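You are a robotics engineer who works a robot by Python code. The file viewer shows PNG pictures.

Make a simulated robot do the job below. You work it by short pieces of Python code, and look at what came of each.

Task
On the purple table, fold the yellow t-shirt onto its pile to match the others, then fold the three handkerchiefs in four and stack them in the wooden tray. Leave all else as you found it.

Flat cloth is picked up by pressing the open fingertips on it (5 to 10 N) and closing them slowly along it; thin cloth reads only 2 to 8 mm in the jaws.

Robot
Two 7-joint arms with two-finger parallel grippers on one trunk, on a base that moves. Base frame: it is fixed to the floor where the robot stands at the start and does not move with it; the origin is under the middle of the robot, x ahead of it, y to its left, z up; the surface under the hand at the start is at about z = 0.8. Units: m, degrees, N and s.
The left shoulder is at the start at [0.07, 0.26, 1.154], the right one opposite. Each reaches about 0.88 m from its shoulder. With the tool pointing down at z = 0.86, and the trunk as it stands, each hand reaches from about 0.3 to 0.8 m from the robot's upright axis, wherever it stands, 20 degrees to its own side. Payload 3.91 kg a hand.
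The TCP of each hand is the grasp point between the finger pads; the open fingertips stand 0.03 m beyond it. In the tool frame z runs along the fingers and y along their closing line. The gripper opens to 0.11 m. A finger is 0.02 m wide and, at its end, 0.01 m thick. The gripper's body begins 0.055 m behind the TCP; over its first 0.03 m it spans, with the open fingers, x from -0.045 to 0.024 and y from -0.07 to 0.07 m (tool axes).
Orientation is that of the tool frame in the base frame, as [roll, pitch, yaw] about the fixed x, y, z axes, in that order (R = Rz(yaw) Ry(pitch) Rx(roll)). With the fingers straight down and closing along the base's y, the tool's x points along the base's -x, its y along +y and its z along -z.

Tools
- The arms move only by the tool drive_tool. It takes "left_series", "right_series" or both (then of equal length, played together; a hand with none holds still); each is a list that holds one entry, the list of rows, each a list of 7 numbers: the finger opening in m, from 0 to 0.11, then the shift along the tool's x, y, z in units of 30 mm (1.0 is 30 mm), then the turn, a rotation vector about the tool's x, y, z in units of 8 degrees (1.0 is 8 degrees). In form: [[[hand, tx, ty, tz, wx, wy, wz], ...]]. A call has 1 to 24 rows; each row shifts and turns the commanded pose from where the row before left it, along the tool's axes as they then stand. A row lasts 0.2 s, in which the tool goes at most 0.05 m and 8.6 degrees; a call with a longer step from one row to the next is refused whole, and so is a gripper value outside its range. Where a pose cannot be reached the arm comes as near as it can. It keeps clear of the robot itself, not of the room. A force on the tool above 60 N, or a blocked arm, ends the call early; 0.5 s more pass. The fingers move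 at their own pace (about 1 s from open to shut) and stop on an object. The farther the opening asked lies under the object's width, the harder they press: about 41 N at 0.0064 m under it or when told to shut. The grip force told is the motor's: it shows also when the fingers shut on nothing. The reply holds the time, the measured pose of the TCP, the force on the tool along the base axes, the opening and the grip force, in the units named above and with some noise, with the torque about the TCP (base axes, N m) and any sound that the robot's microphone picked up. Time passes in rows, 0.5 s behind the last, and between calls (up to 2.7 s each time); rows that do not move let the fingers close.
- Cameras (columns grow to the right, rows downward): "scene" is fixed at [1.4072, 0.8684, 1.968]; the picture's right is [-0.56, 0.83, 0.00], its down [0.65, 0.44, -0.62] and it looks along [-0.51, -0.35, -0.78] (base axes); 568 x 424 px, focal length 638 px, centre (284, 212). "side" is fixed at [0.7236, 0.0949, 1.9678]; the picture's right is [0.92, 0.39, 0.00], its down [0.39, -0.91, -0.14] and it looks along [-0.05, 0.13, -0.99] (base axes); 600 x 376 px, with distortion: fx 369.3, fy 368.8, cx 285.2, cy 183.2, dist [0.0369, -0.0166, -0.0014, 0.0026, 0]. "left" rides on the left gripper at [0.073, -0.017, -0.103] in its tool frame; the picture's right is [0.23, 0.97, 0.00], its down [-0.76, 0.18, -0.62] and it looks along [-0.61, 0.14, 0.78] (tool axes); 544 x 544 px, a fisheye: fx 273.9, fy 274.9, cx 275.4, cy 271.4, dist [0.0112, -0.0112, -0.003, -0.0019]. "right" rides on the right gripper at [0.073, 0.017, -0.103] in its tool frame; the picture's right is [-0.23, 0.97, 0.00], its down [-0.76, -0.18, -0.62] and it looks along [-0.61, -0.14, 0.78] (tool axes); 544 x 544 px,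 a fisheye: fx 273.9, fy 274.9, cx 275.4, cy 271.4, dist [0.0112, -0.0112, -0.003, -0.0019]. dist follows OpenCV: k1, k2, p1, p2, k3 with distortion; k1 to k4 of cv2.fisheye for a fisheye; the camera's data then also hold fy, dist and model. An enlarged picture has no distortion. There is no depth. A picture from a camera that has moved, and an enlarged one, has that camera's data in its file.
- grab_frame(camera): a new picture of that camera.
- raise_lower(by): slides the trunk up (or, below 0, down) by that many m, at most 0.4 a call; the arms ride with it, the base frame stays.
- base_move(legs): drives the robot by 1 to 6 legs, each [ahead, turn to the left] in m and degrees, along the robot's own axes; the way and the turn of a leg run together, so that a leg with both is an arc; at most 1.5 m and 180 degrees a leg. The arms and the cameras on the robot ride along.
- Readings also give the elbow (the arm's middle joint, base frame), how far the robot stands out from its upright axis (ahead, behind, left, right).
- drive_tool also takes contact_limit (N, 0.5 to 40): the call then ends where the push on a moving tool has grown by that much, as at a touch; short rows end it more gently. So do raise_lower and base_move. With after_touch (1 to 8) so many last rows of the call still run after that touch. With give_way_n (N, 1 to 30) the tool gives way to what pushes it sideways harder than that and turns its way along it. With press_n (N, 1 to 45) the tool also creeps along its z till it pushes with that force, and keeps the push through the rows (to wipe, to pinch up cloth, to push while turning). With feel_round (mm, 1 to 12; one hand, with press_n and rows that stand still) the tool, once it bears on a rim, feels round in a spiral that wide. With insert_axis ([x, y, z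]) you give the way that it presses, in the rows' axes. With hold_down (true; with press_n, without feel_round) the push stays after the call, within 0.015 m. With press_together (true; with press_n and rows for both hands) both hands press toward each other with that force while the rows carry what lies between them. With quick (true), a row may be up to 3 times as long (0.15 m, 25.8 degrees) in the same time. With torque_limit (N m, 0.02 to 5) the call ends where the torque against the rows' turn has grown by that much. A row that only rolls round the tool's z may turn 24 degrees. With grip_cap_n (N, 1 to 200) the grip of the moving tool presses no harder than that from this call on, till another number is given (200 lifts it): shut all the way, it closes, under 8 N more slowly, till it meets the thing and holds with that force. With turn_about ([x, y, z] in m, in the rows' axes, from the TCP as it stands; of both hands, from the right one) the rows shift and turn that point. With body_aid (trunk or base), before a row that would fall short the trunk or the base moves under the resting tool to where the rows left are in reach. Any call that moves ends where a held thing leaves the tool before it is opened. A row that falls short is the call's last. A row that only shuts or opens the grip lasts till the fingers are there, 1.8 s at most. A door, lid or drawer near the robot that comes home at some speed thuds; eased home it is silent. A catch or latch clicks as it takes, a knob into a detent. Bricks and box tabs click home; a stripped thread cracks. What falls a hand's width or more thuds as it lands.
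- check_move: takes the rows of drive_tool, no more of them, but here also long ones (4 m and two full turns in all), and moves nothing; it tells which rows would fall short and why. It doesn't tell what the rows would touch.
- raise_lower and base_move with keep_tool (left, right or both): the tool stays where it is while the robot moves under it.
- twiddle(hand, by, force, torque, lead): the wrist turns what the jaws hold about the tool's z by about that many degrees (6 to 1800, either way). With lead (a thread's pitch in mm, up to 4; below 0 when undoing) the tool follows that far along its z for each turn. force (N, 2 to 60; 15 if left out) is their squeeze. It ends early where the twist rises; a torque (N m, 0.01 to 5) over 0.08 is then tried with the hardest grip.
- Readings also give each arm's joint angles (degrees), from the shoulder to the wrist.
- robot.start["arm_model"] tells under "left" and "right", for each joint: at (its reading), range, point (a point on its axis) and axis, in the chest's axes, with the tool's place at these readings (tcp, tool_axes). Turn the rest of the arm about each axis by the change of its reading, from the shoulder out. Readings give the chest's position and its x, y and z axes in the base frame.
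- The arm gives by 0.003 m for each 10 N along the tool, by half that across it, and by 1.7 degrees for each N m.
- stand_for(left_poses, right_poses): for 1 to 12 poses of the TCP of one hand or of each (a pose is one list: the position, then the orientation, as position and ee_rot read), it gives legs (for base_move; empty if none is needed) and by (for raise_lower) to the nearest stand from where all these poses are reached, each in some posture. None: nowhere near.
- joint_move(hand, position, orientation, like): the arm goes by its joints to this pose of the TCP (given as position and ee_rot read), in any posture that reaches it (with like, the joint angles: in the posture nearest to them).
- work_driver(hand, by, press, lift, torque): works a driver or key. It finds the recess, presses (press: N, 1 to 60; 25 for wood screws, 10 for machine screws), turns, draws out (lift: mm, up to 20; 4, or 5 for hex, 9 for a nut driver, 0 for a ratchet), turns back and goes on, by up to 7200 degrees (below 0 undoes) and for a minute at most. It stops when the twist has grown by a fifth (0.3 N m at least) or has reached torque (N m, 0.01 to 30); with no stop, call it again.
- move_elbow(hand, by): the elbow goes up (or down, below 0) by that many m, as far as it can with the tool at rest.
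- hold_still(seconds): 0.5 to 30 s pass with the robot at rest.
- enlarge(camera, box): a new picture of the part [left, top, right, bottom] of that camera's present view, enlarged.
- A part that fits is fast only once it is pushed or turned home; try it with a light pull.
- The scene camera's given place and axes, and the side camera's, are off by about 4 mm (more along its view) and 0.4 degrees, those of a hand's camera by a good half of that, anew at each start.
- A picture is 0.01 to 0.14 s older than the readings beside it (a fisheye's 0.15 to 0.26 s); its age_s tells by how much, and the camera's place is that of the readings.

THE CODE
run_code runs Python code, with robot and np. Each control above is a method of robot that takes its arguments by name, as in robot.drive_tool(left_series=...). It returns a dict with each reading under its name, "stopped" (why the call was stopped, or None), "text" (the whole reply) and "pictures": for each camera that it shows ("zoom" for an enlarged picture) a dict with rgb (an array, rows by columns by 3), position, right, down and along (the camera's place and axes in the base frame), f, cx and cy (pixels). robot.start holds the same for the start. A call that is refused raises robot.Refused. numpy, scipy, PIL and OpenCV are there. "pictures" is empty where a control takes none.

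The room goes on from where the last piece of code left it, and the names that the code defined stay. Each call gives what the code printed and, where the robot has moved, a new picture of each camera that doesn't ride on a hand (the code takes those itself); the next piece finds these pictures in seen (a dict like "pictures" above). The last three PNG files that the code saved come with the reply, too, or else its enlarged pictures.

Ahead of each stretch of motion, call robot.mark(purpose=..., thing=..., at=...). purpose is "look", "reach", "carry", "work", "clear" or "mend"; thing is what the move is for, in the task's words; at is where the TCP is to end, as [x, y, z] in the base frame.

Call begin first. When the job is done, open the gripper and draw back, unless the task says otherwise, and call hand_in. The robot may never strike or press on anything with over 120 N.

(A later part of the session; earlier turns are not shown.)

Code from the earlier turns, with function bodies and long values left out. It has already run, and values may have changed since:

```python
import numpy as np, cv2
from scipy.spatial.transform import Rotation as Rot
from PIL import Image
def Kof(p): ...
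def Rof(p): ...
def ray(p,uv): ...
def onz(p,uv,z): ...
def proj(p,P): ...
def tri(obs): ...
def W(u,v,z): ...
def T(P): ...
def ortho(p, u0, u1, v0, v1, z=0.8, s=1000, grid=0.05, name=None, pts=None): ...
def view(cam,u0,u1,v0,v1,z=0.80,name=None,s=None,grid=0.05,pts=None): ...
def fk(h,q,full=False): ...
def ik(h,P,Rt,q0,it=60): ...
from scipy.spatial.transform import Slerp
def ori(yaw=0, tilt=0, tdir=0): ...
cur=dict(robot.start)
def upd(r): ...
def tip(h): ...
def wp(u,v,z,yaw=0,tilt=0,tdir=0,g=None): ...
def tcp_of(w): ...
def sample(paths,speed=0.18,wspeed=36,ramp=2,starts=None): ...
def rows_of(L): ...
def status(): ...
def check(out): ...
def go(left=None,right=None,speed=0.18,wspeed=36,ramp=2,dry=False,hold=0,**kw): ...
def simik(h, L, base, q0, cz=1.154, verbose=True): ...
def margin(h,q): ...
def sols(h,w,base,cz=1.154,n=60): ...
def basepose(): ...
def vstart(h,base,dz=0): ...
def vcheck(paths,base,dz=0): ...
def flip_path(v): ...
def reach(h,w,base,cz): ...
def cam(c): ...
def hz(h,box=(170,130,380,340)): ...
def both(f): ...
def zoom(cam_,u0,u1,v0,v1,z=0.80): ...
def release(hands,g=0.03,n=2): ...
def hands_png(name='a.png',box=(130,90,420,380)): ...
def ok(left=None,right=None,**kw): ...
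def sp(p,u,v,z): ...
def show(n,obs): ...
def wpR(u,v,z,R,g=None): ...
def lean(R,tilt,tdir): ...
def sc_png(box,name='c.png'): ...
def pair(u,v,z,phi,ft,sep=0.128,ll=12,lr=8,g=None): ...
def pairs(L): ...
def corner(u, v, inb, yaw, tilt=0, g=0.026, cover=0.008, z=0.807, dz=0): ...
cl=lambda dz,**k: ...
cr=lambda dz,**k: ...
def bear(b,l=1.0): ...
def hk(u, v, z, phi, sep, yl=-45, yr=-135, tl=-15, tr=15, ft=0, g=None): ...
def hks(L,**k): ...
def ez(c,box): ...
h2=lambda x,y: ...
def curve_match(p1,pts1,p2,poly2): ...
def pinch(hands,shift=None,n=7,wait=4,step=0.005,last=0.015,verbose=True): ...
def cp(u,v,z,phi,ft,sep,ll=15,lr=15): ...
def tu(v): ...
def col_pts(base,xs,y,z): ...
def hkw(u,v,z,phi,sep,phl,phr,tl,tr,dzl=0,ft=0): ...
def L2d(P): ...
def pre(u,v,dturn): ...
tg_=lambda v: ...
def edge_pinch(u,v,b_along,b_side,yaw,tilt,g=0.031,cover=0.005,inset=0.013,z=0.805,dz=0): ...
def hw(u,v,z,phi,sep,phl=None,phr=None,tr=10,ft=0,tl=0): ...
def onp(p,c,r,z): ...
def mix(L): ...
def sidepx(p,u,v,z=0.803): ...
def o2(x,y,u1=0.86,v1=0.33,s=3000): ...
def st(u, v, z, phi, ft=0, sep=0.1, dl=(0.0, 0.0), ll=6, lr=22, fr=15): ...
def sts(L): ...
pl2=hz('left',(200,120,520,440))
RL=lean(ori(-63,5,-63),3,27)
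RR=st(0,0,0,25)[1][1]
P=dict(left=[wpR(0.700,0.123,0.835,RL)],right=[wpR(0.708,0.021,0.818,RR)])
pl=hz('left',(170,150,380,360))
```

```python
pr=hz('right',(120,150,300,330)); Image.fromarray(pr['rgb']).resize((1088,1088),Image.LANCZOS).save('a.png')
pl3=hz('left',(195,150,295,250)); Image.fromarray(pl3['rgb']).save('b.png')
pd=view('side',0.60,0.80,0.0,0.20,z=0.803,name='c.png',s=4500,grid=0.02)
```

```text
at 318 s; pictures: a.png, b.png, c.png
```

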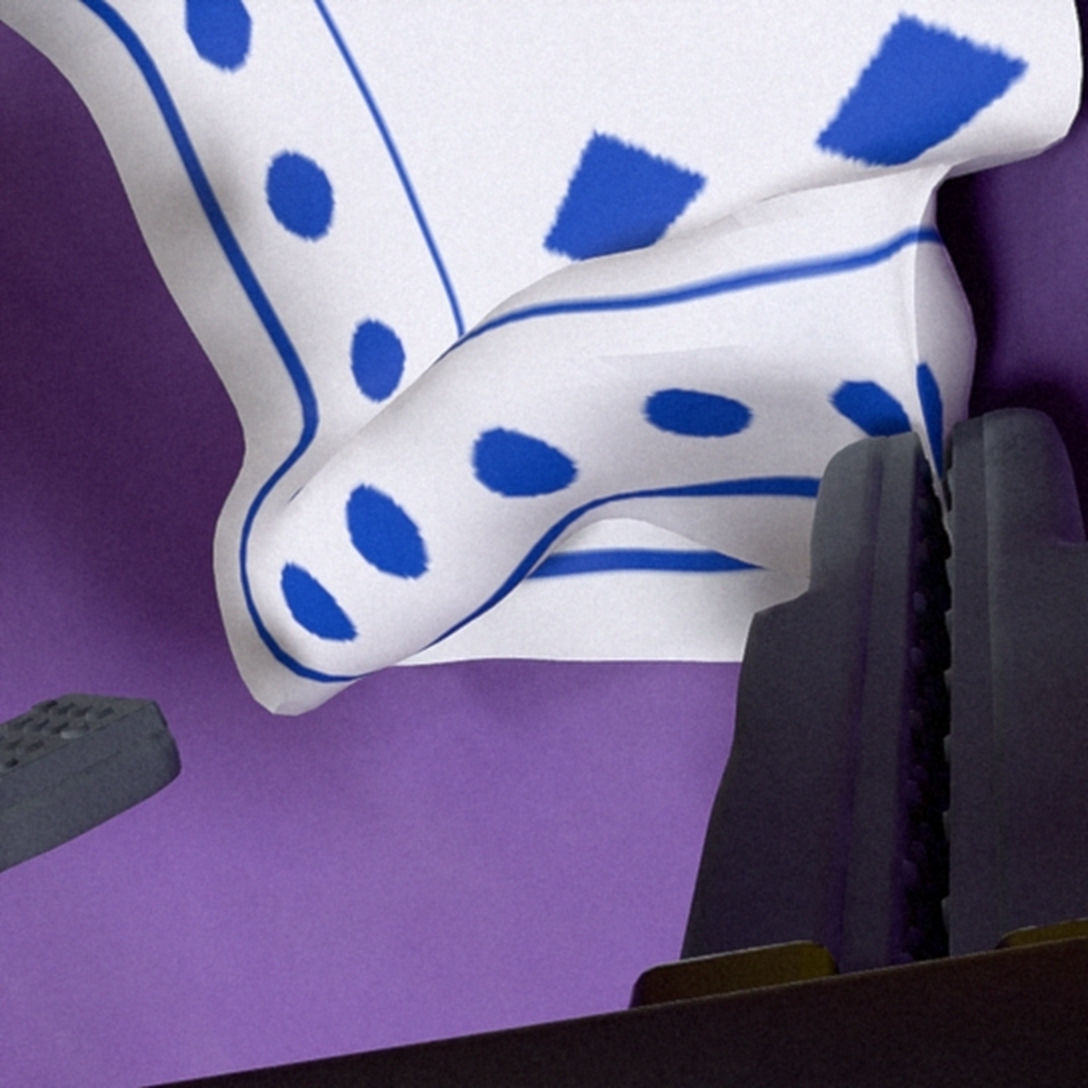

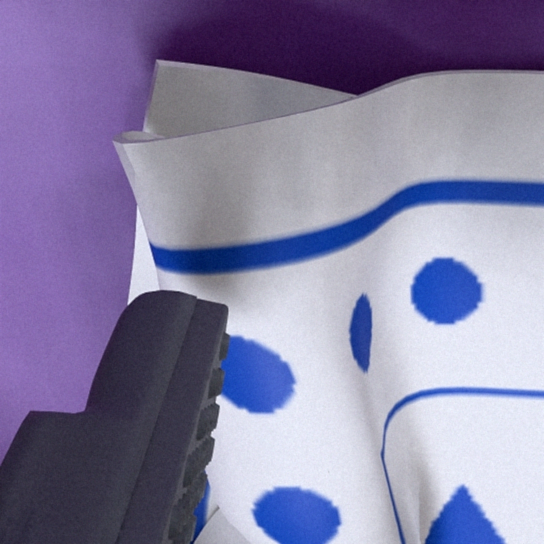

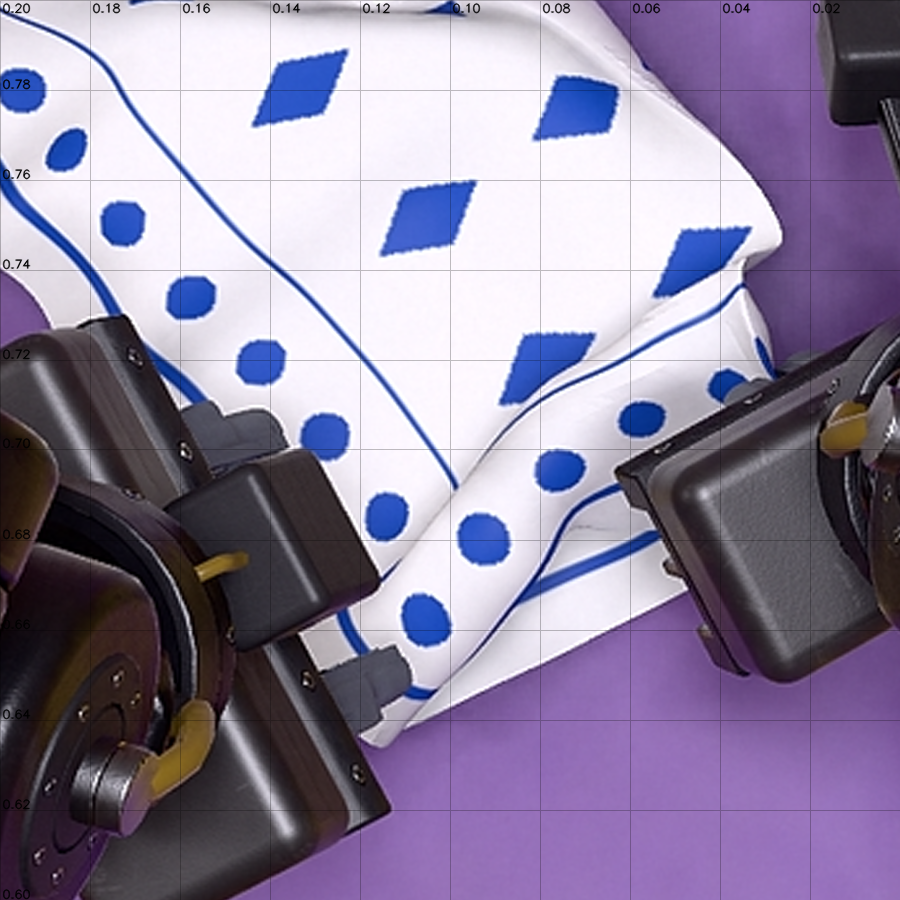

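```python
b=basepose()
for t in (20,0,-20,-40):
  for tilt in (45,60):
    for yaw in (-180,0):
        R=lean(ori(yaw+t),tilt,t); w=wpR(0.70,0.10,0.855,R,0.06)
        p0,R0=tip('left')
        Rm=Slerp([0,1],Rot.from_matrix([R0,R]))(0.5).as_matrix()
        pre_=wpR(*(w[0]-R[:,2]*0.06),R,0.06)
        L=[wpR(0.66,0.15,0.90,Rm,0.05),pre_,w]
        q,worst=simik('left',L,b,cur['left_joint angles'],cz=1.275,verbose=False)
        print(t,tilt,yaw,q.round(0),round(worst,3),'elb',(Rot.from_euler('z',b[2],degrees=True).as_matrix()@fk('left',q,True)[2][3]+np.array([b[0],b[1],1.275])).round(2))
```

```text
20 45 -180 [  87.  -16. -132.  110.  -81.  -38.   63.] 0.112 elb [0.71 0.2  1.24]
20 45 0 [  43.   11.  -96.  113.   -0. -111.  110.] 0.1 elb [0.61 0.37 1.  ]
20 60 -180 [  84.  -18. -139.  104.  -81.  -46.   63.] 0.177 elb [0.7  0.19 1.21]
20 60 0 [  54.    8. -115.  106.   -0. -106.  126.] 0.127 elb [0.65 0.35 1.04]
0 45 -180 [  87.  -18. -137.  116.  -81.  -52.   56.] 0.082 elb [0.71 0.19 1.23]
0 45 0 [  48.   16. -103.  121.   -1. -105.  103.] 0.064 elb [0.63 0.4  1.02]
0 60 -180 [  81.  -18. -143.  109.  -81.  -64.   55.] 0.149 elb [0.7  0.19 1.2 ]
0 60 0 [  63.    3. -131.  118.   -0. -113.  130.] 0.083 elb [0.68 0.33 1.09]
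-20 45 -180 [  86.  -20. -144.  123.  -80.  -67.   50.] 0.047 elb [0.7  0.18 1.23]
-20 45 0 [  68.   15. -133.  126.   31.  -87.   87.] 0.019 elb [0.69 0.4  1.11]
-20 60 -180 [  61.   10. -118.  122.  -61. -102.  -14.] 0.045 elb [0.68 0.37 1.08]
-20 60 0 [  75.   -0. -142.  123.  -24. -100.  157.] 0.01 elb [0.71 0.31 1.15]
-40 45 -180 [  83.  -13. -144.  129.  -82.  -82.   34.] 0.033 elb [0.71 0.22 1.21]
-40 45 0 [ 24.  30. -62. 126. -29. -66.  64.] 0.0 elb [0.5  0.49 0.97]
-40 60 -180 [  75.   -5. -143.  124.  -81. -101.   26.] 0.049 elb [0.71 0.28 1.15]
-40 60 0 [  63.   11. -116.  130.  -77.  -98.  167.] 0.059 elb [0.68 0.37 1.09]
at 318 s; pictures: none, as the robot has not moved
```

```python
def elb(h,q,base,cz): return (Rot.from_euler('z',base[2],degrees=True).as_matrix()@fk(h,q,True)[2][3]+np.array([base[0],base[1],cz])).round(2)
p0,R0=tip('left')
for base in [(0.287,0.0635,0.6),(0.17,0.0635,0.6),(0.10,0.0635,0.6)]:
 for t in (25,0):
  for tilt in (35,50):
    for yaw in (-180,0):
        R=lean(ori(yaw+t),tilt,t); w=wpR(0.69,0.12,0.855,R,0.06)
        Rm=Slerp([0,1],Rot.from_matrix([R0,R]))(0.5).as_matrix()
        pre_=wpR(*(w[0]-R[:,2]*0.05),R,0.06)
        L=[wpR(*p0,R0),wpR(0.66,0.15,0.90,Rm,0.05),pre_,w]
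        q,worst=simik('left',L,base,cur['left_joint angles'],cz=1.275,verbose=False)
        print(base[0],t,tilt,yaw,q.round(0),round(worst,3),'elb',elb('left',q,base,1.275))
```

```text
0.287 25 35 -180 [  92.  -21. -134.  114.  -78.  -27.   74.] 0.085 elb [0.7  0.17 1.27]
0.287 25 35 0 [  32.   16.  -80.  116.   -0. -106.  101.] 0.093 elb [0.56 0.4  0.96]
0.287 25 50 -180 [  89.  -19. -137.  111.  -81.  -35.   72.] 0.126 elb [0.71 0.18 1.25]
0.287 25 50 0 [  46.   14. -102.  112.   -0. -108.  119.] 0.109 elb [0.62 0.39 1.01]
0.287 0 35 -180 [  89.  -20. -136.  123.  -82.  -45.   62.] 0.029 elb [0.7  0.18 1.25]
0.287 0 35 0 [ 49.  18. -87. 116. -81. -77. 170.] 0.12 elb [0.63 0.42 1.03]
0.287 0 50 -180 [  86.  -18. -142.  118.  -81.  -57.   60.] 0.103 elb [0.71 0.19 1.23]
0.287 0 50 0 [  58.   14. -119.  124.   -0. -108.  117.] 0.046 elb [0.66 0.39 1.06]
0.17 25 35 -180 [  93.  -17. -134.   95.  -71.  -25.   51.] 0.0 elb [0.59 0.2  1.27]
0.17 25 35 0 [  35.    8.  -66.  101.   -0. -107.   86.] 0.038 elb [0.46 0.35 0.97]
0.17 25 50 -180 [  88.  -21. -139.   93.  -79.  -34.   59.] 0.059 elb [0.58 0.18 1.24]
0.17 25 50 0 [  47.    9.  -90.  100.   -0. -109.  107.] 0.049 elb [0.51 0.36 1.02]
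0.17 0 35 -180 [  93.   -7. -134.  106.  -59.  -41.   24.] 0.0 elb [0.61 0.26 1.27]
0.17 0 35 0 [ 61.  13. -86. 100. -81. -63. 167.] 0.067 elb [0.57 0.38 1.09]
0.17 0 50 -180 [  88.  -17. -143.  106.  -77.  -55.   50.] 0.024 elb [0.59 0.2  1.24]
0.17 0 50 0 [ 42.  12. -70. 105. -79. -93. 148.] 0.0 elb [0.49 0.38 1.  ]
0.1 25 35 -180 [  94.  -17. -139.   82.  -61.  -18.   37.] 0.0 elb [0.53 0.2  1.28]
0.1 25 35 0 [ 60.   1. -79.  69. -75. -67. 167.] 0.098 elb [0.5  0.3  1.09]
0.1 25 50 -180 [  86.  -21. -138.   78.  -77.  -34.   46.] 0.031 elb [0.51 0.17 1.23]
0.1 25 50 0 [  44.    2.  -65.   83.  -58. -101.  140.] 0.0 elb [0.44 0.31 1.01]
0.1 0 35 -180 [  96.   -7. -140.   94.  -45.  -32.   11.] 0.0 elb [0.54 0.26 1.29]
0.1 0 35 0 [ 68.  10. -89.  89. -74. -56. 160.] 0.033 elb [0.52 0.36 1.13]
0.1 0 50 -180 [  92.  -12. -145.   96.  -54.  -51.   25.] 0.0 elb [0.53 0.23 1.26]
0.1 0 50 0 [ 65.  12. -97.  96. -56. -74. 152.] 0.0 elb [0.51 0.38 1.11]
at 318 s; pictures: none, as the robot has not moved
```

```python
for base in [(0.137,0.0635,0.6),(0.10,0.0635,0.6)]:
 p0,R0=vstart('left',base)
 for t,tilt,yaw in [(15,45,-180),(5,50,-180),(5,50,0),(15,50,0)]:
        R=lean(ori(yaw+t),tilt,t); w=wpR(0.69,0.11,0.855,R,0.06)
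        Rm=Slerp([0,1],Rot.from_matrix([R0,R]))(0.5).as_matrix()
        pre_=wpR(*(w[0]-R[:,2]*0.06),R,0.06)
        Rh=lean(ori(yaw+90+0-(0 if yaw else 180)),15 if yaw else 5,-90)
        L=[wpR(0.58,0.13,0.89,Rm,0.05),pre_,w]
        r=vcheck({'left':L},base)
        q,worst=simik('left',[wpR(*p0,R0)]+L,base,cur['left_joint angles'],cz=1.275,verbose=False)
        print(base[0],t,tilt,yaw,q.round(0),round(worst,3),'elb',elb('left',q,base,1.275),r['text'][:230])
```

```text
0.137 15 45 -180 [  88.  -17. -135.   92.  -75.  -39.   44.] 0.019 elb [0.56 0.2  1.24] every row is in reach
0.137 5 50 -180 [  89.  -18. -142.   97.  -71.  -49.   43.] 0.013 elb [0.56 0.19 1.24] every row is in reach
0.137 5 50 0 [ 46.   8. -71.  96. -79. -92. 154.] 0.017 elb [0.48 0.35 1.02] left hand would fall short: row 1, 2, 3 (row 1: joint 5, 7 at its end (1 is at the shoulder); short by 0.007 m and 5.0 degrees; another posture of the arm reaches the last pose; with body_aid the robot looks for a place from which
0.137 15 50 0 [  41.    7.  -68.   95.  -56. -100.  134.] 0.038 elb [0.46 0.34 1.  ] left hand would fall short: row 1, 2, 3 (row 1: joint 5, 7 at its end (1 is at the shoulder); short by 0.013 m and 11.0 degrees; another posture of the arm reaches the last pose; with body_aid the robot looks for a place from whic
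0.1 15 45 -180 [  91.  -18. -140.   86.  -65.  -34.   37.] 0.0 elb [0.52 0.19 1.26] every row is in reach
0.1 5 50 -180 [  91.  -17. -144.   92.  -60.  -46.   33.] 0.0 elb [0.53 0.2  1.26] every row is in reach
0.1 5 50 0 [ 59.   9. -87.  91. -67. -80. 155.] 0.0 elb [0.49 0.35 1.08] left hand would fall short: row 2, 3 (row 2: joint 5, 7 at its end (1 is at the shoulder); short by 0.051 m and 33.0 degrees; another posture of the arm reaches the last pose; with body_aid the robot looks for a place from which t
0.1 15 50 0 [ 49.   3. -69.  83. -79. -93. 158.] 0.012 elb [0.46 0.32 1.03] left hand would fall short: row 1, 2, 3 (row 1: joint 5, 7 at its end (1 is at the shoulder); short by 0.005 m and 3.0 degrees; another posture of the arm reaches the last pose; with body_aid the robot looks for a place from which
at 318 s; pictures: scene, side
```

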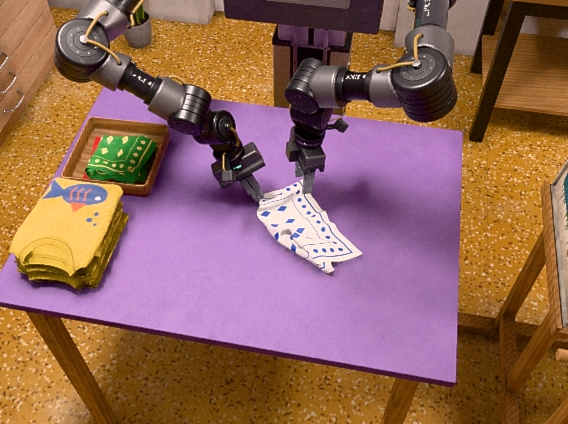

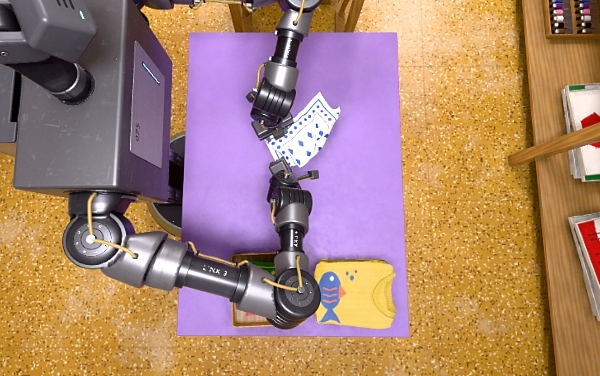

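```python
robot.mark(purpose='mend',thing='white handkerchief',at=[float(x) for x in W(0.66,0.10,0.88)])
r=upd(robot.base_move(legs=[[-0.16,0]],keep_tool='right')); print(r['stopped']); status()
t=12
RG=lean(ori(-180+t),45,t)
p0,R0=tip('left'); Rm=Slerp([0,1],Rot.from_matrix([R0,RG]))(0.5).as_matrix()
RR1=lean(lean(ori(-180+25),10,115),5,205); RR2=lean(ori(-180+25),20,205)
P=dict(left=[wpR(0.55,0.15,0.885,Rm,0.05),wpR(0.60,0.10,0.90,RG,0.06)],right=[wpR(0.70,0.04,0.895,RR1),wpR(0.695,0.085,0.965,RR2)])
print(ok(**P,speed=0.10))
```

```text
None
left tip [0.5138 0.1161 0.8502] z [ 0.09 -0.05 -0.99] x [-0.45  0.89 -0.09] gap 0.0456 gf 0.1 F [0.5, 0.4, 0.5] q [84.4, 5.9, -113.5, 115.7, -69.0, -20.9, 134.6] elb [0.57 0.33 1.23]
right tip [0.7065 0.0213 0.8173] z [ 0.07  0.44 -0.89] x [0.88 0.4  0.27] gap 0.0022 gf 41.2 F [-0.1, 0.1, 0.1] q [81.0, 15.7, -117.4, 77.0, -33.8, 6.2, -53.7] elb [ 0.56 -0.27  1.2 ]
t 321.4 base uv [0.1267 0.0612] hd 0.3999999999999986 chest z 1.2765 stopped None
18 rows; left hand would fall short: row 16, 18 (row 16: joint 2, 5 at its end (1 is at the shoulder); short by 0.009 m and 6.0 degrees; another posture of the arm reaches the last pose; with body_aid the robot looks for a place from which the rows are in reach)
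right hand would fall short: row 16, 17 (row 16: joint 2, 3 at its end (1 is at the shoulder); short by 0.012 m and 3.0 degrees; another posture of the arm reaches the last pose; with body_aid the robot looks for a place from which the rows are in reach)
False
at 321 s; pictures: scene, side
```

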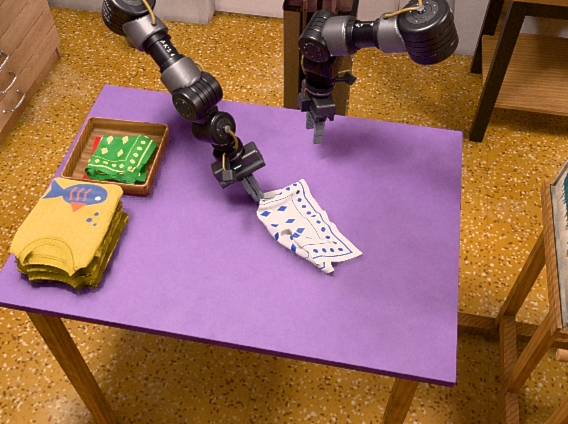

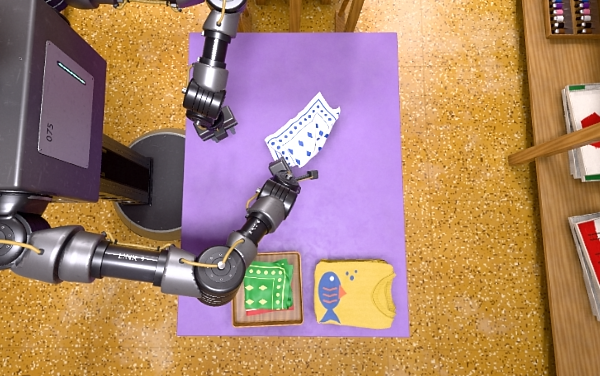

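```python
t=8
RG=lean(ori(-180+t),38,t)
Rm=Slerp([0,1],Rot.from_matrix([R0,RG]))(0.5).as_matrix()
RR1=lean(lean(ori(-180+25),14,115),0,205); RR2=lean(lean(ori(-180+25),8,115),12,205)
P=dict(left=[wpR(0.56,0.14,0.875,Rm,0.05),wpR(0.605,0.11,0.885,RG,0.06)],right=[wpR(0.70,0.035,0.895,RR1),wpR(0.695,0.07,0.965,RR2)])
if ok(**P,speed=0.10):
    r=go(**P,speed=0.10); status()
    hands_png('a.png',(100,60,450,410)); sc_png((230,120,400,280))
```

```text
18 rows; every row is in reach
left tip [0.6042 0.1102 0.8851] z [ 0.61  0.08 -0.79] x [0.78 0.11 0.61] gap 0.0577 gf 0.1 F [0.8, 0.8, 0.2] q [96.3, -18.1, -134.7, 113.4, -75.0, -36.9, 55.2] elb [0.55 0.18 1.29]
right tip [0.6951 0.0701 0.9657] z [-0.24  0.04 -0.97] x [ 0.89  0.42 -0.2 ] gap 0.0022 gf 41.4 F [-0.5, 0.0, -0.2] q [99.1, -14.4, -128.1, 48.3, -67.8, 46.6, -49.3] elb [ 0.56 -0.08  1.32]
t 325.5 base uv [0.1268 0.0612] hd 0.3999999999999986 chest z 1.2765 stopped None
at 326 s; pictures: scene, side, a.png, c.png
```

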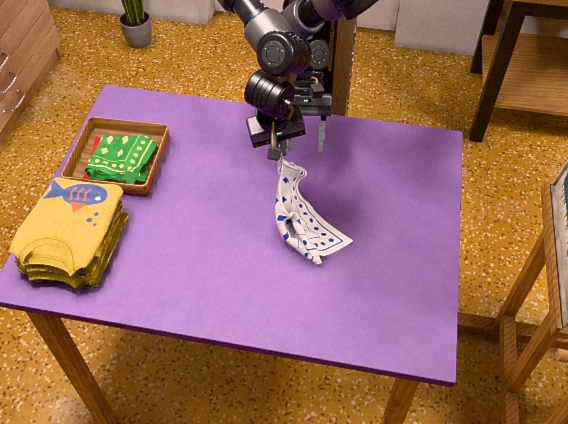

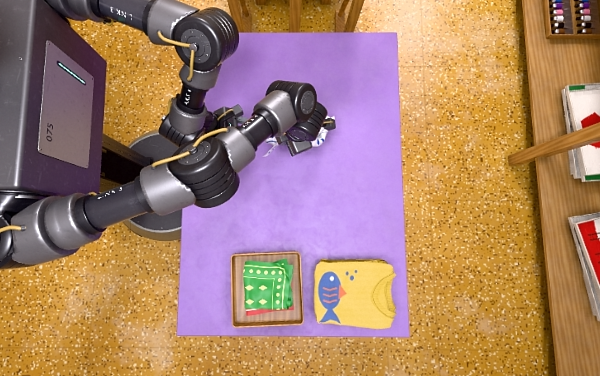

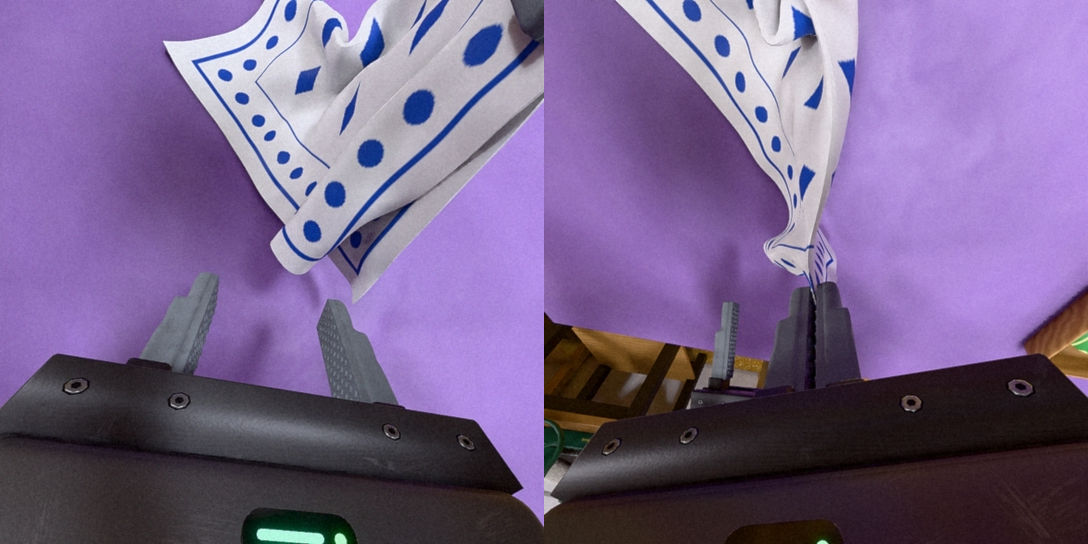

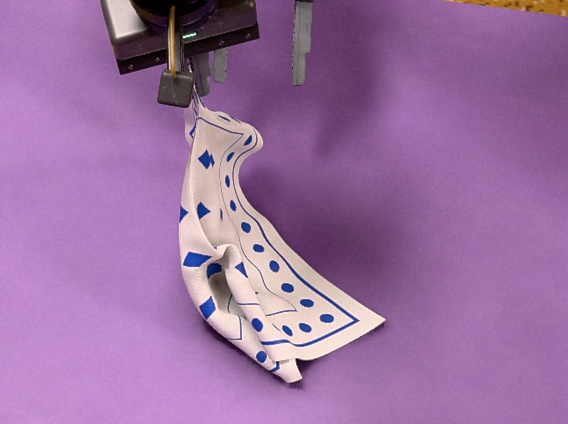

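```python
pl=hz('left',(290,160,440,310)); Image.fromarray(pl['rgb']).resize((1088,1088),Image.LANCZOS).save('a.png')
pr=hz('right',(225,180,305,260)); Image.fromarray(pr['rgb']).resize((1088,1088),Image.LANCZOS).save('b.png')
ps=ez('scene',(265,140,335,200)); Image.fromarray(ps['rgb']).resize((1136,848),Image.LANCZOS).save('c.png')
```

```text
at 330 s; pictures: a.png, b.png, c.png
```

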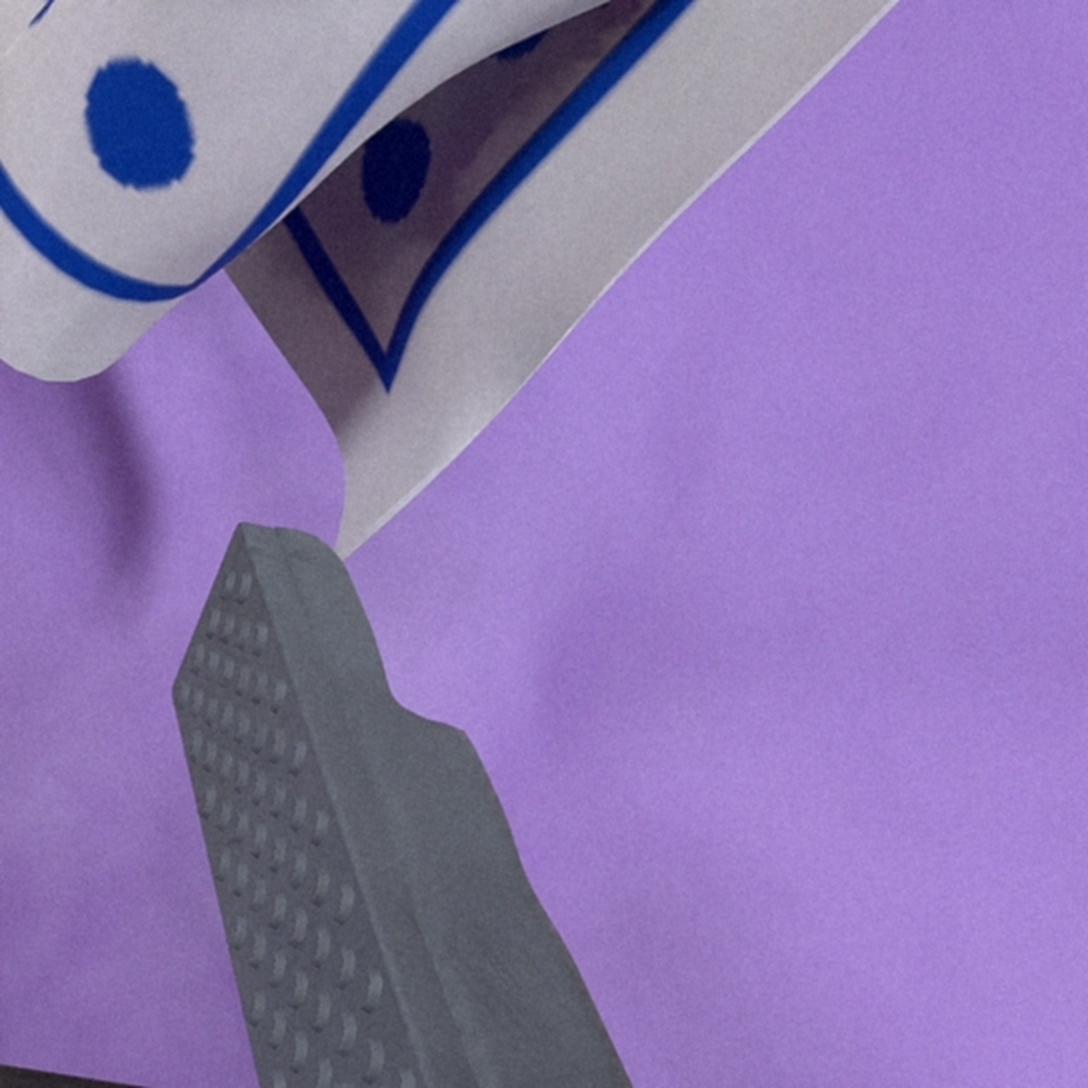

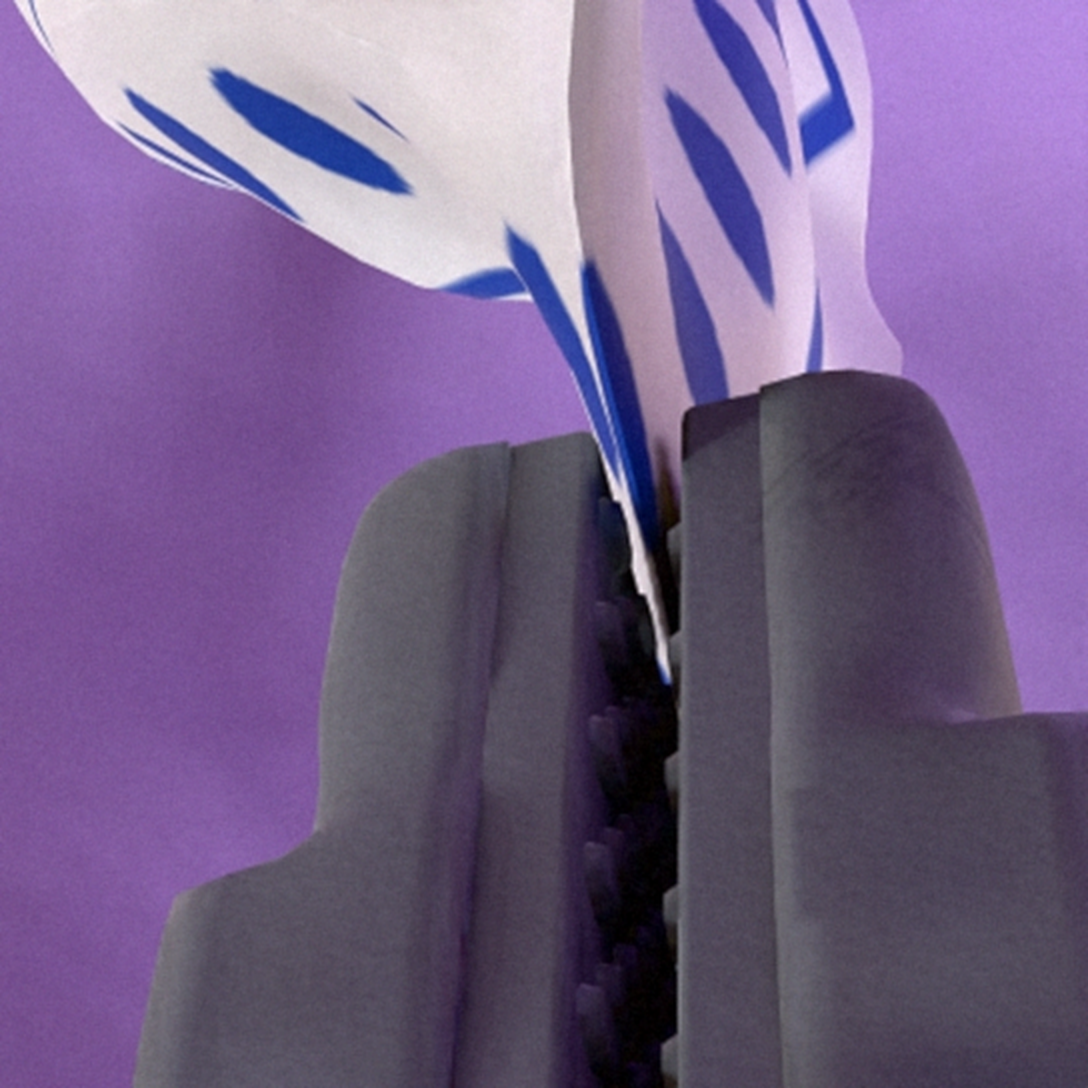

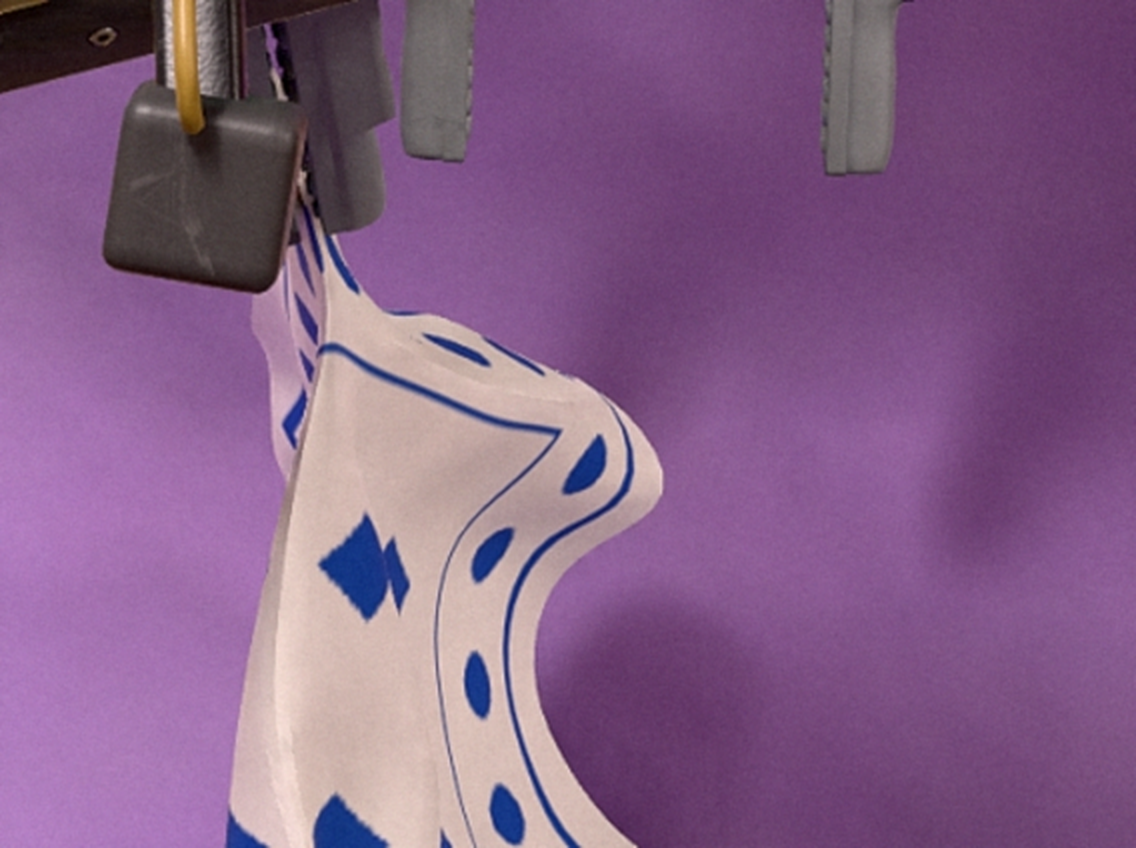

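```python
plw=hz('left',(270,40,480,310)); Image.fromarray(plw['rgb']).resize((plw['rgb'].shape[1]*2,plw['rgb'].shape[0]*2),Image.LANCZOS).save('a.png')
prw=hz('right',(215,130,325,260)); Image.fromarray(prw['rgb']).resize((prw['rgb'].shape[1]*2,prw['rgb'].shape[0]*2),Image.LANCZOS).save('b.png')
pd=ez('side',(250,125,300,165)); Image.fromarray(pd['rgb']).resize((1200,752),Image.LANCZOS).save('c.png')
print(plw['rgb'].shape,prw['rgb'].shape,T(plw['position']),T(prw['position']))
```

```text
(544, 544, 3) (544, 544, 3) [0.5772 0.1257 1.0345] [0.7984 0.0801 1.0767]
at 333 s; pictures: a.png, b.png, c.png
```

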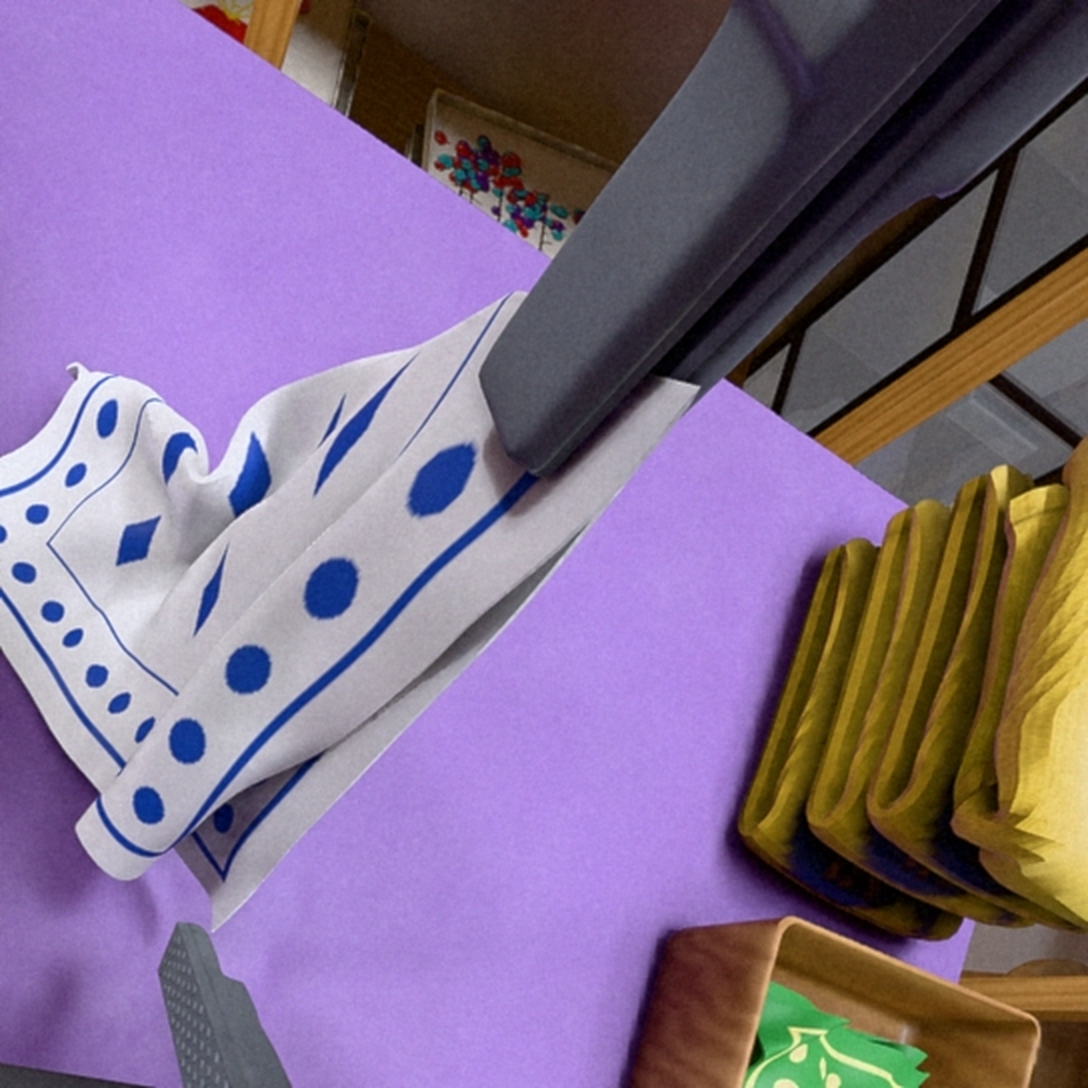

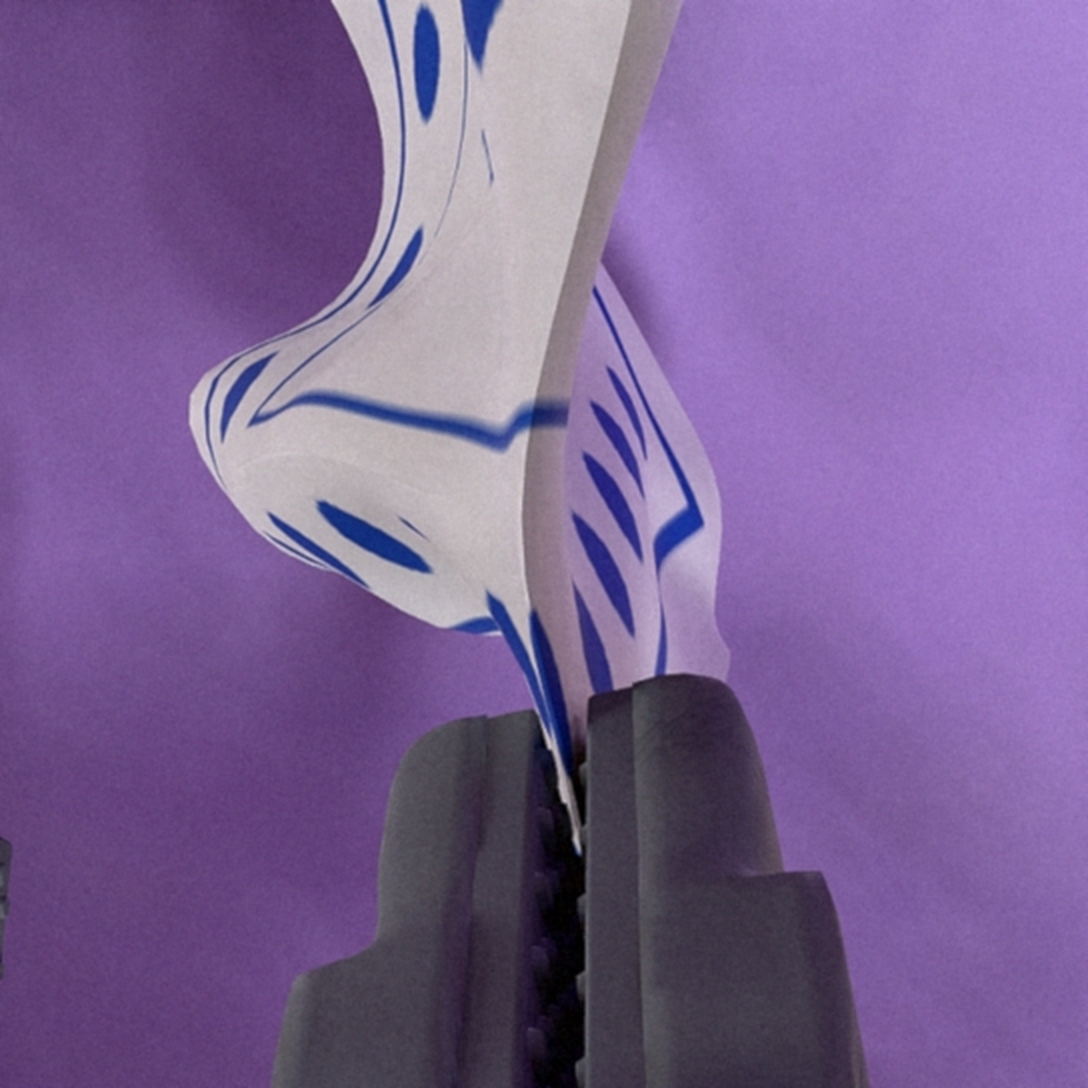

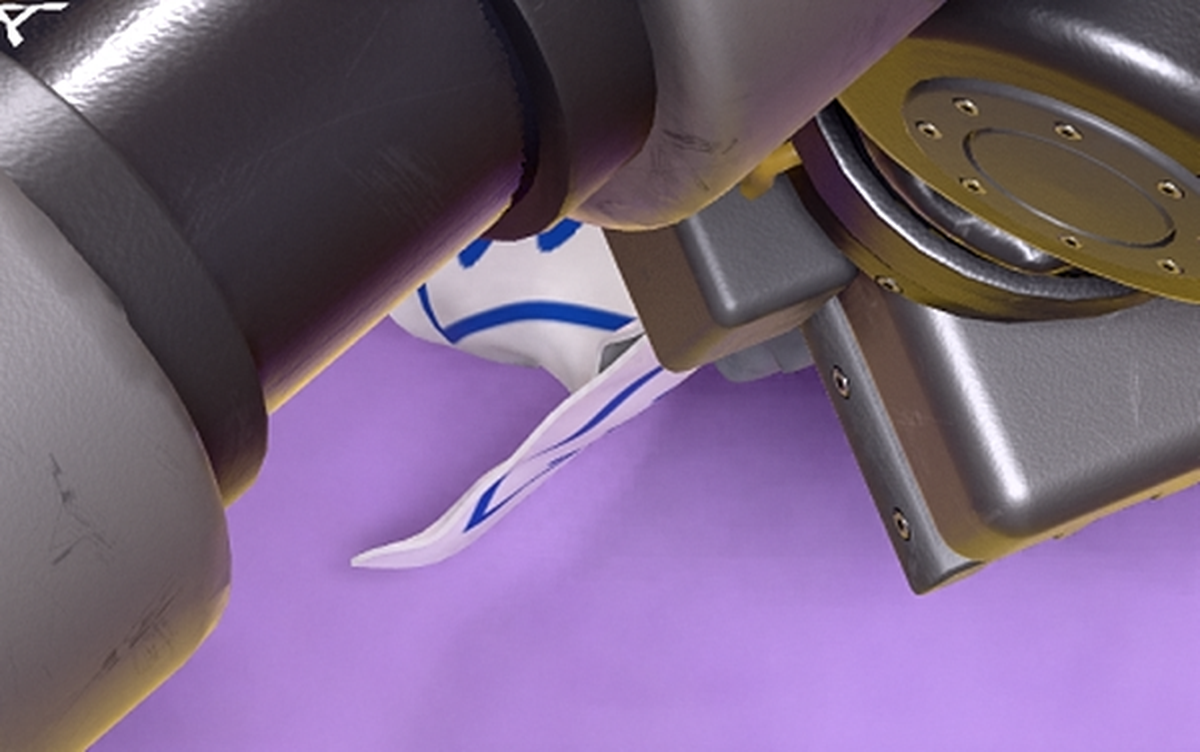

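```python
h2_=lambda p:(p[0]/2,p[1]/2)
for n,a,c in [('low tip',(213,931),(351,563)),('low line corner',(224,880),(467,530)),('top line corner',(170,850),(450,342)),('top dot1',(148,805),(473,250)),('top dot2',(187,741),(558,234))]:
    X,e=tri([(plw,h2_(a)),(pd,h2_(c))]); print(n,T(X).round(4),e)
curve_match(plw,[h2_(x) for x in [(560,560),(480,620),(400,690),(330,748),(260,785)]],pd,[h2_(x) for x in [(640,335),(600,350),(570,388),(540,365),(470,355),(420,340),(392,312)]])
print('low edge'); curve_match(plw,[h2_(x) for x in [(560,570),(480,655),(400,735),(330,805),(260,885)]],pd,[h2_(x) for x in [(645,335),(590,378),(540,425),(505,462),(430,525),(351,560)]])
X,e=tri([(prw,h2_((252,424))),(ps,h2_((558,432)))]); print('top inner corner',T(X),e)
X,e=tri([(prw,h2_((248,390))),(ps,h2_((586,463)))]); print('top side dot2',T(X),e)
X,e=tri([(prw,h2_((375,537))),(plw,h2_((331,588)))]); print('top dot4',T(X),e)
X,e=tri([(prw,h2_((318,550))),(plw,h2_((248,668)))]); print('top dot3',T(X),e)
```

```text
low tip [0.6283 0.0566 0.8491] [0.0005, 0.0005]
low line corner [0.6476 0.0609 0.8546] [0.0004, 0.0004]
top line corner [0.6453 0.0889 0.8682] [0.0004, 0.0004]
top dot1 [0.6506 0.1024 0.8804] [0.0013, 0.0013]
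top dot2 [0.6646 0.1    0.8983] [0.001, 0.001]
(280.0, 280.0) [0.6737 0.0634 0.9673] [0.0, 0.0]
(240.0, 310.0) [0.6719 0.0651 0.9558] [0.0, 0.0]
(200.0, 345.0) [0.6688 0.0659 0.9392] [0.0, 0.0]
(165.0, 374.0) [0.6597 0.0712 0.9267] [0.0, 0.0]
(130.0, 392.5) [0.6583 0.077  0.9039] [0.0, 0.0]
low edge
(280.0, 285.0) [0.6742 0.0615 0.9658] [0.0, 0.0]
(240.0, 327.5) [0.6691 0.0606 0.9529] [0.0, 0.0]
(200.0, 367.5) [0.6631 0.0598 0.9349] [0.0, 0.0]
(165.0, 402.5) [0.6559 0.0586 0.912 ] [0.0, 0.0]
(130.0, 442.5) [0.6412 0.0559 0.8779] [0.0, 0.0]
top inner corner [0.6651 0.1112 0.8792] [0.0003, 0.0003]
top side dot2 [0.6592 0.1146 0.8651] [0.001, 0.001]
top dot4 [0.6915 0.0889 0.9315] [0.0033, 0.0033]
top dot3 [0.6783 0.0966 0.9165] [0.0019, 0.0019]
at 333 s; pictures: none, as the robot has not moved
```

```python
def appr(t,tilt,yawadd=0,tp=(0.668,0.092,0.873),g=0.09):
    R=lean(ori(-180+t+yawadd),tilt,t); tp=np.array(tp)
    Rp=Slerp([0,1],Rot.from_matrix([tip('left')[1],R]))(0.55).as_matrix()
    return [wpR(*(tp-bear(t)*0.048+np.array([0,0,0.022])),Rp,g),wpR(*tp,R,g)]
for t,tilt in [(25,48),(20,48),(15,50),(25,42),(20,42),(30,38),(10,52)]:
    print(t,tilt,end=' '); ok(left=appr(t,tilt),speed=0.08)
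```

```text
25 48 9 rows; left hand would fall short: row 4, 5 (row 4: joint 2, 5 at its end (1 is at the shoulder); short by 0.004 m and 1.0 degrees; another posture of the arm reaches the last pose; with body_aid the robot looks for a place from which the rows are in reach)
20 48 8 rows; left hand would fall short: row 5 (row 5: joint 2, 5 at its end (1 is at the shoulder); short by 0.01 m and 3.0 degrees; another posture of the arm reaches the last pose; with body_aid the robot looks for a place from which the rows are in reach)
15 50 8 rows; every row is in reach
25 42 9 rows; every row is in reach
20 42 8 rows; every row is in reach
30 38 9 rows; every row is in reach
10 52 8 rows; every row is in reach
at 336 s; pictures: scene, side
```

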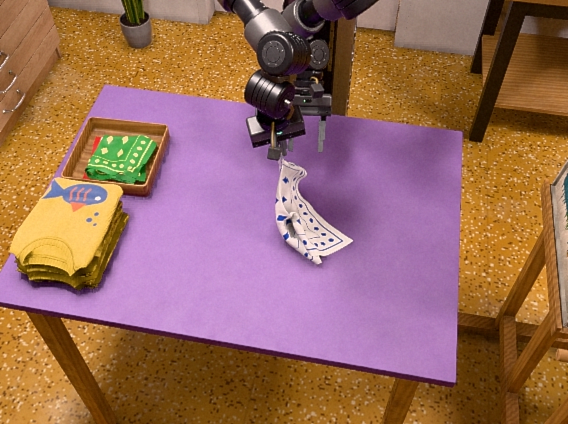

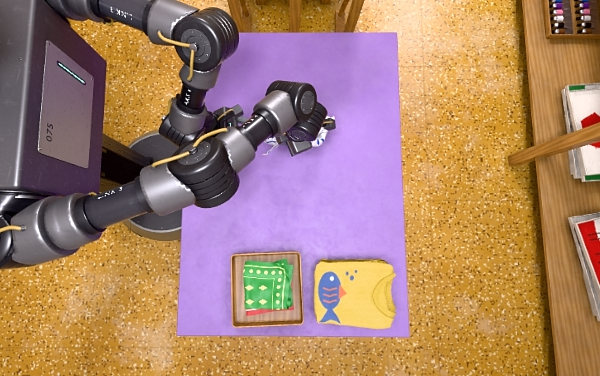

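```python
t=20; L=appr(t,45.5,tp=(0.670,0.092,0.873))
RG=L[-1][1]
L.append(wpR(0.675,0.084,0.872,RG,0.05)); L.append(wpR(0.677,0.081,0.872,RG,0.022))
robot.mark(purpose='mend',thing='white handkerchief',at=[float(x) for x in W(0.657,0.074,0.893)])
if ok(left=L,speed=0.07):
    r=go(left=L[:2],speed=0.07)
    if not r['stopped']:
        pl0=hz('left',(170,130,380,340))
        r=go(left=L[2:],speed=0.012,ramp=1)
    status()
    pl=hz('left',(200,170,360,330)); Image.fromarray(np.hstack([pl0['rgb'],pl['rgb']])).save('a.png')
    Image.fromarray(np.hstack([hz('right',(215,150,335,270))['rgb'][:424],ez('scene',(265,140,335,200))['rgb']])).save('b.png')
```

```text
12 rows; every row is in reach
left tip [0.6769 0.0808 0.8717] z [ 0.67  0.24 -0.7 ] x [0.66 0.24 0.71] gap 0.0249 gf 0.0 F [0.4, 0.9, 0.0] q [90.0, -23.2, -135.3, 87.3, -77.6, -31.0, 49.9] elb [0.54 0.15 1.25]
right tip [0.6951 0.07   0.9656] z [-0.24  0.04 -0.97] x [ 0.89  0.42 -0.2 ] gap 0.0022 gf 41.1 F [-0.2, 0.0, -0.1] q [99.1, -14.3, -128.1, 48.3, -67.7, 46.6, -49.2] elb [ 0.56 -0.08  1.32]
t 340.3 base uv [0.1268 0.0612] hd 0.3999999999999986 chest z 1.2768 stopped None
at 341 s; pictures: scene, side, a.png, b.png
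```

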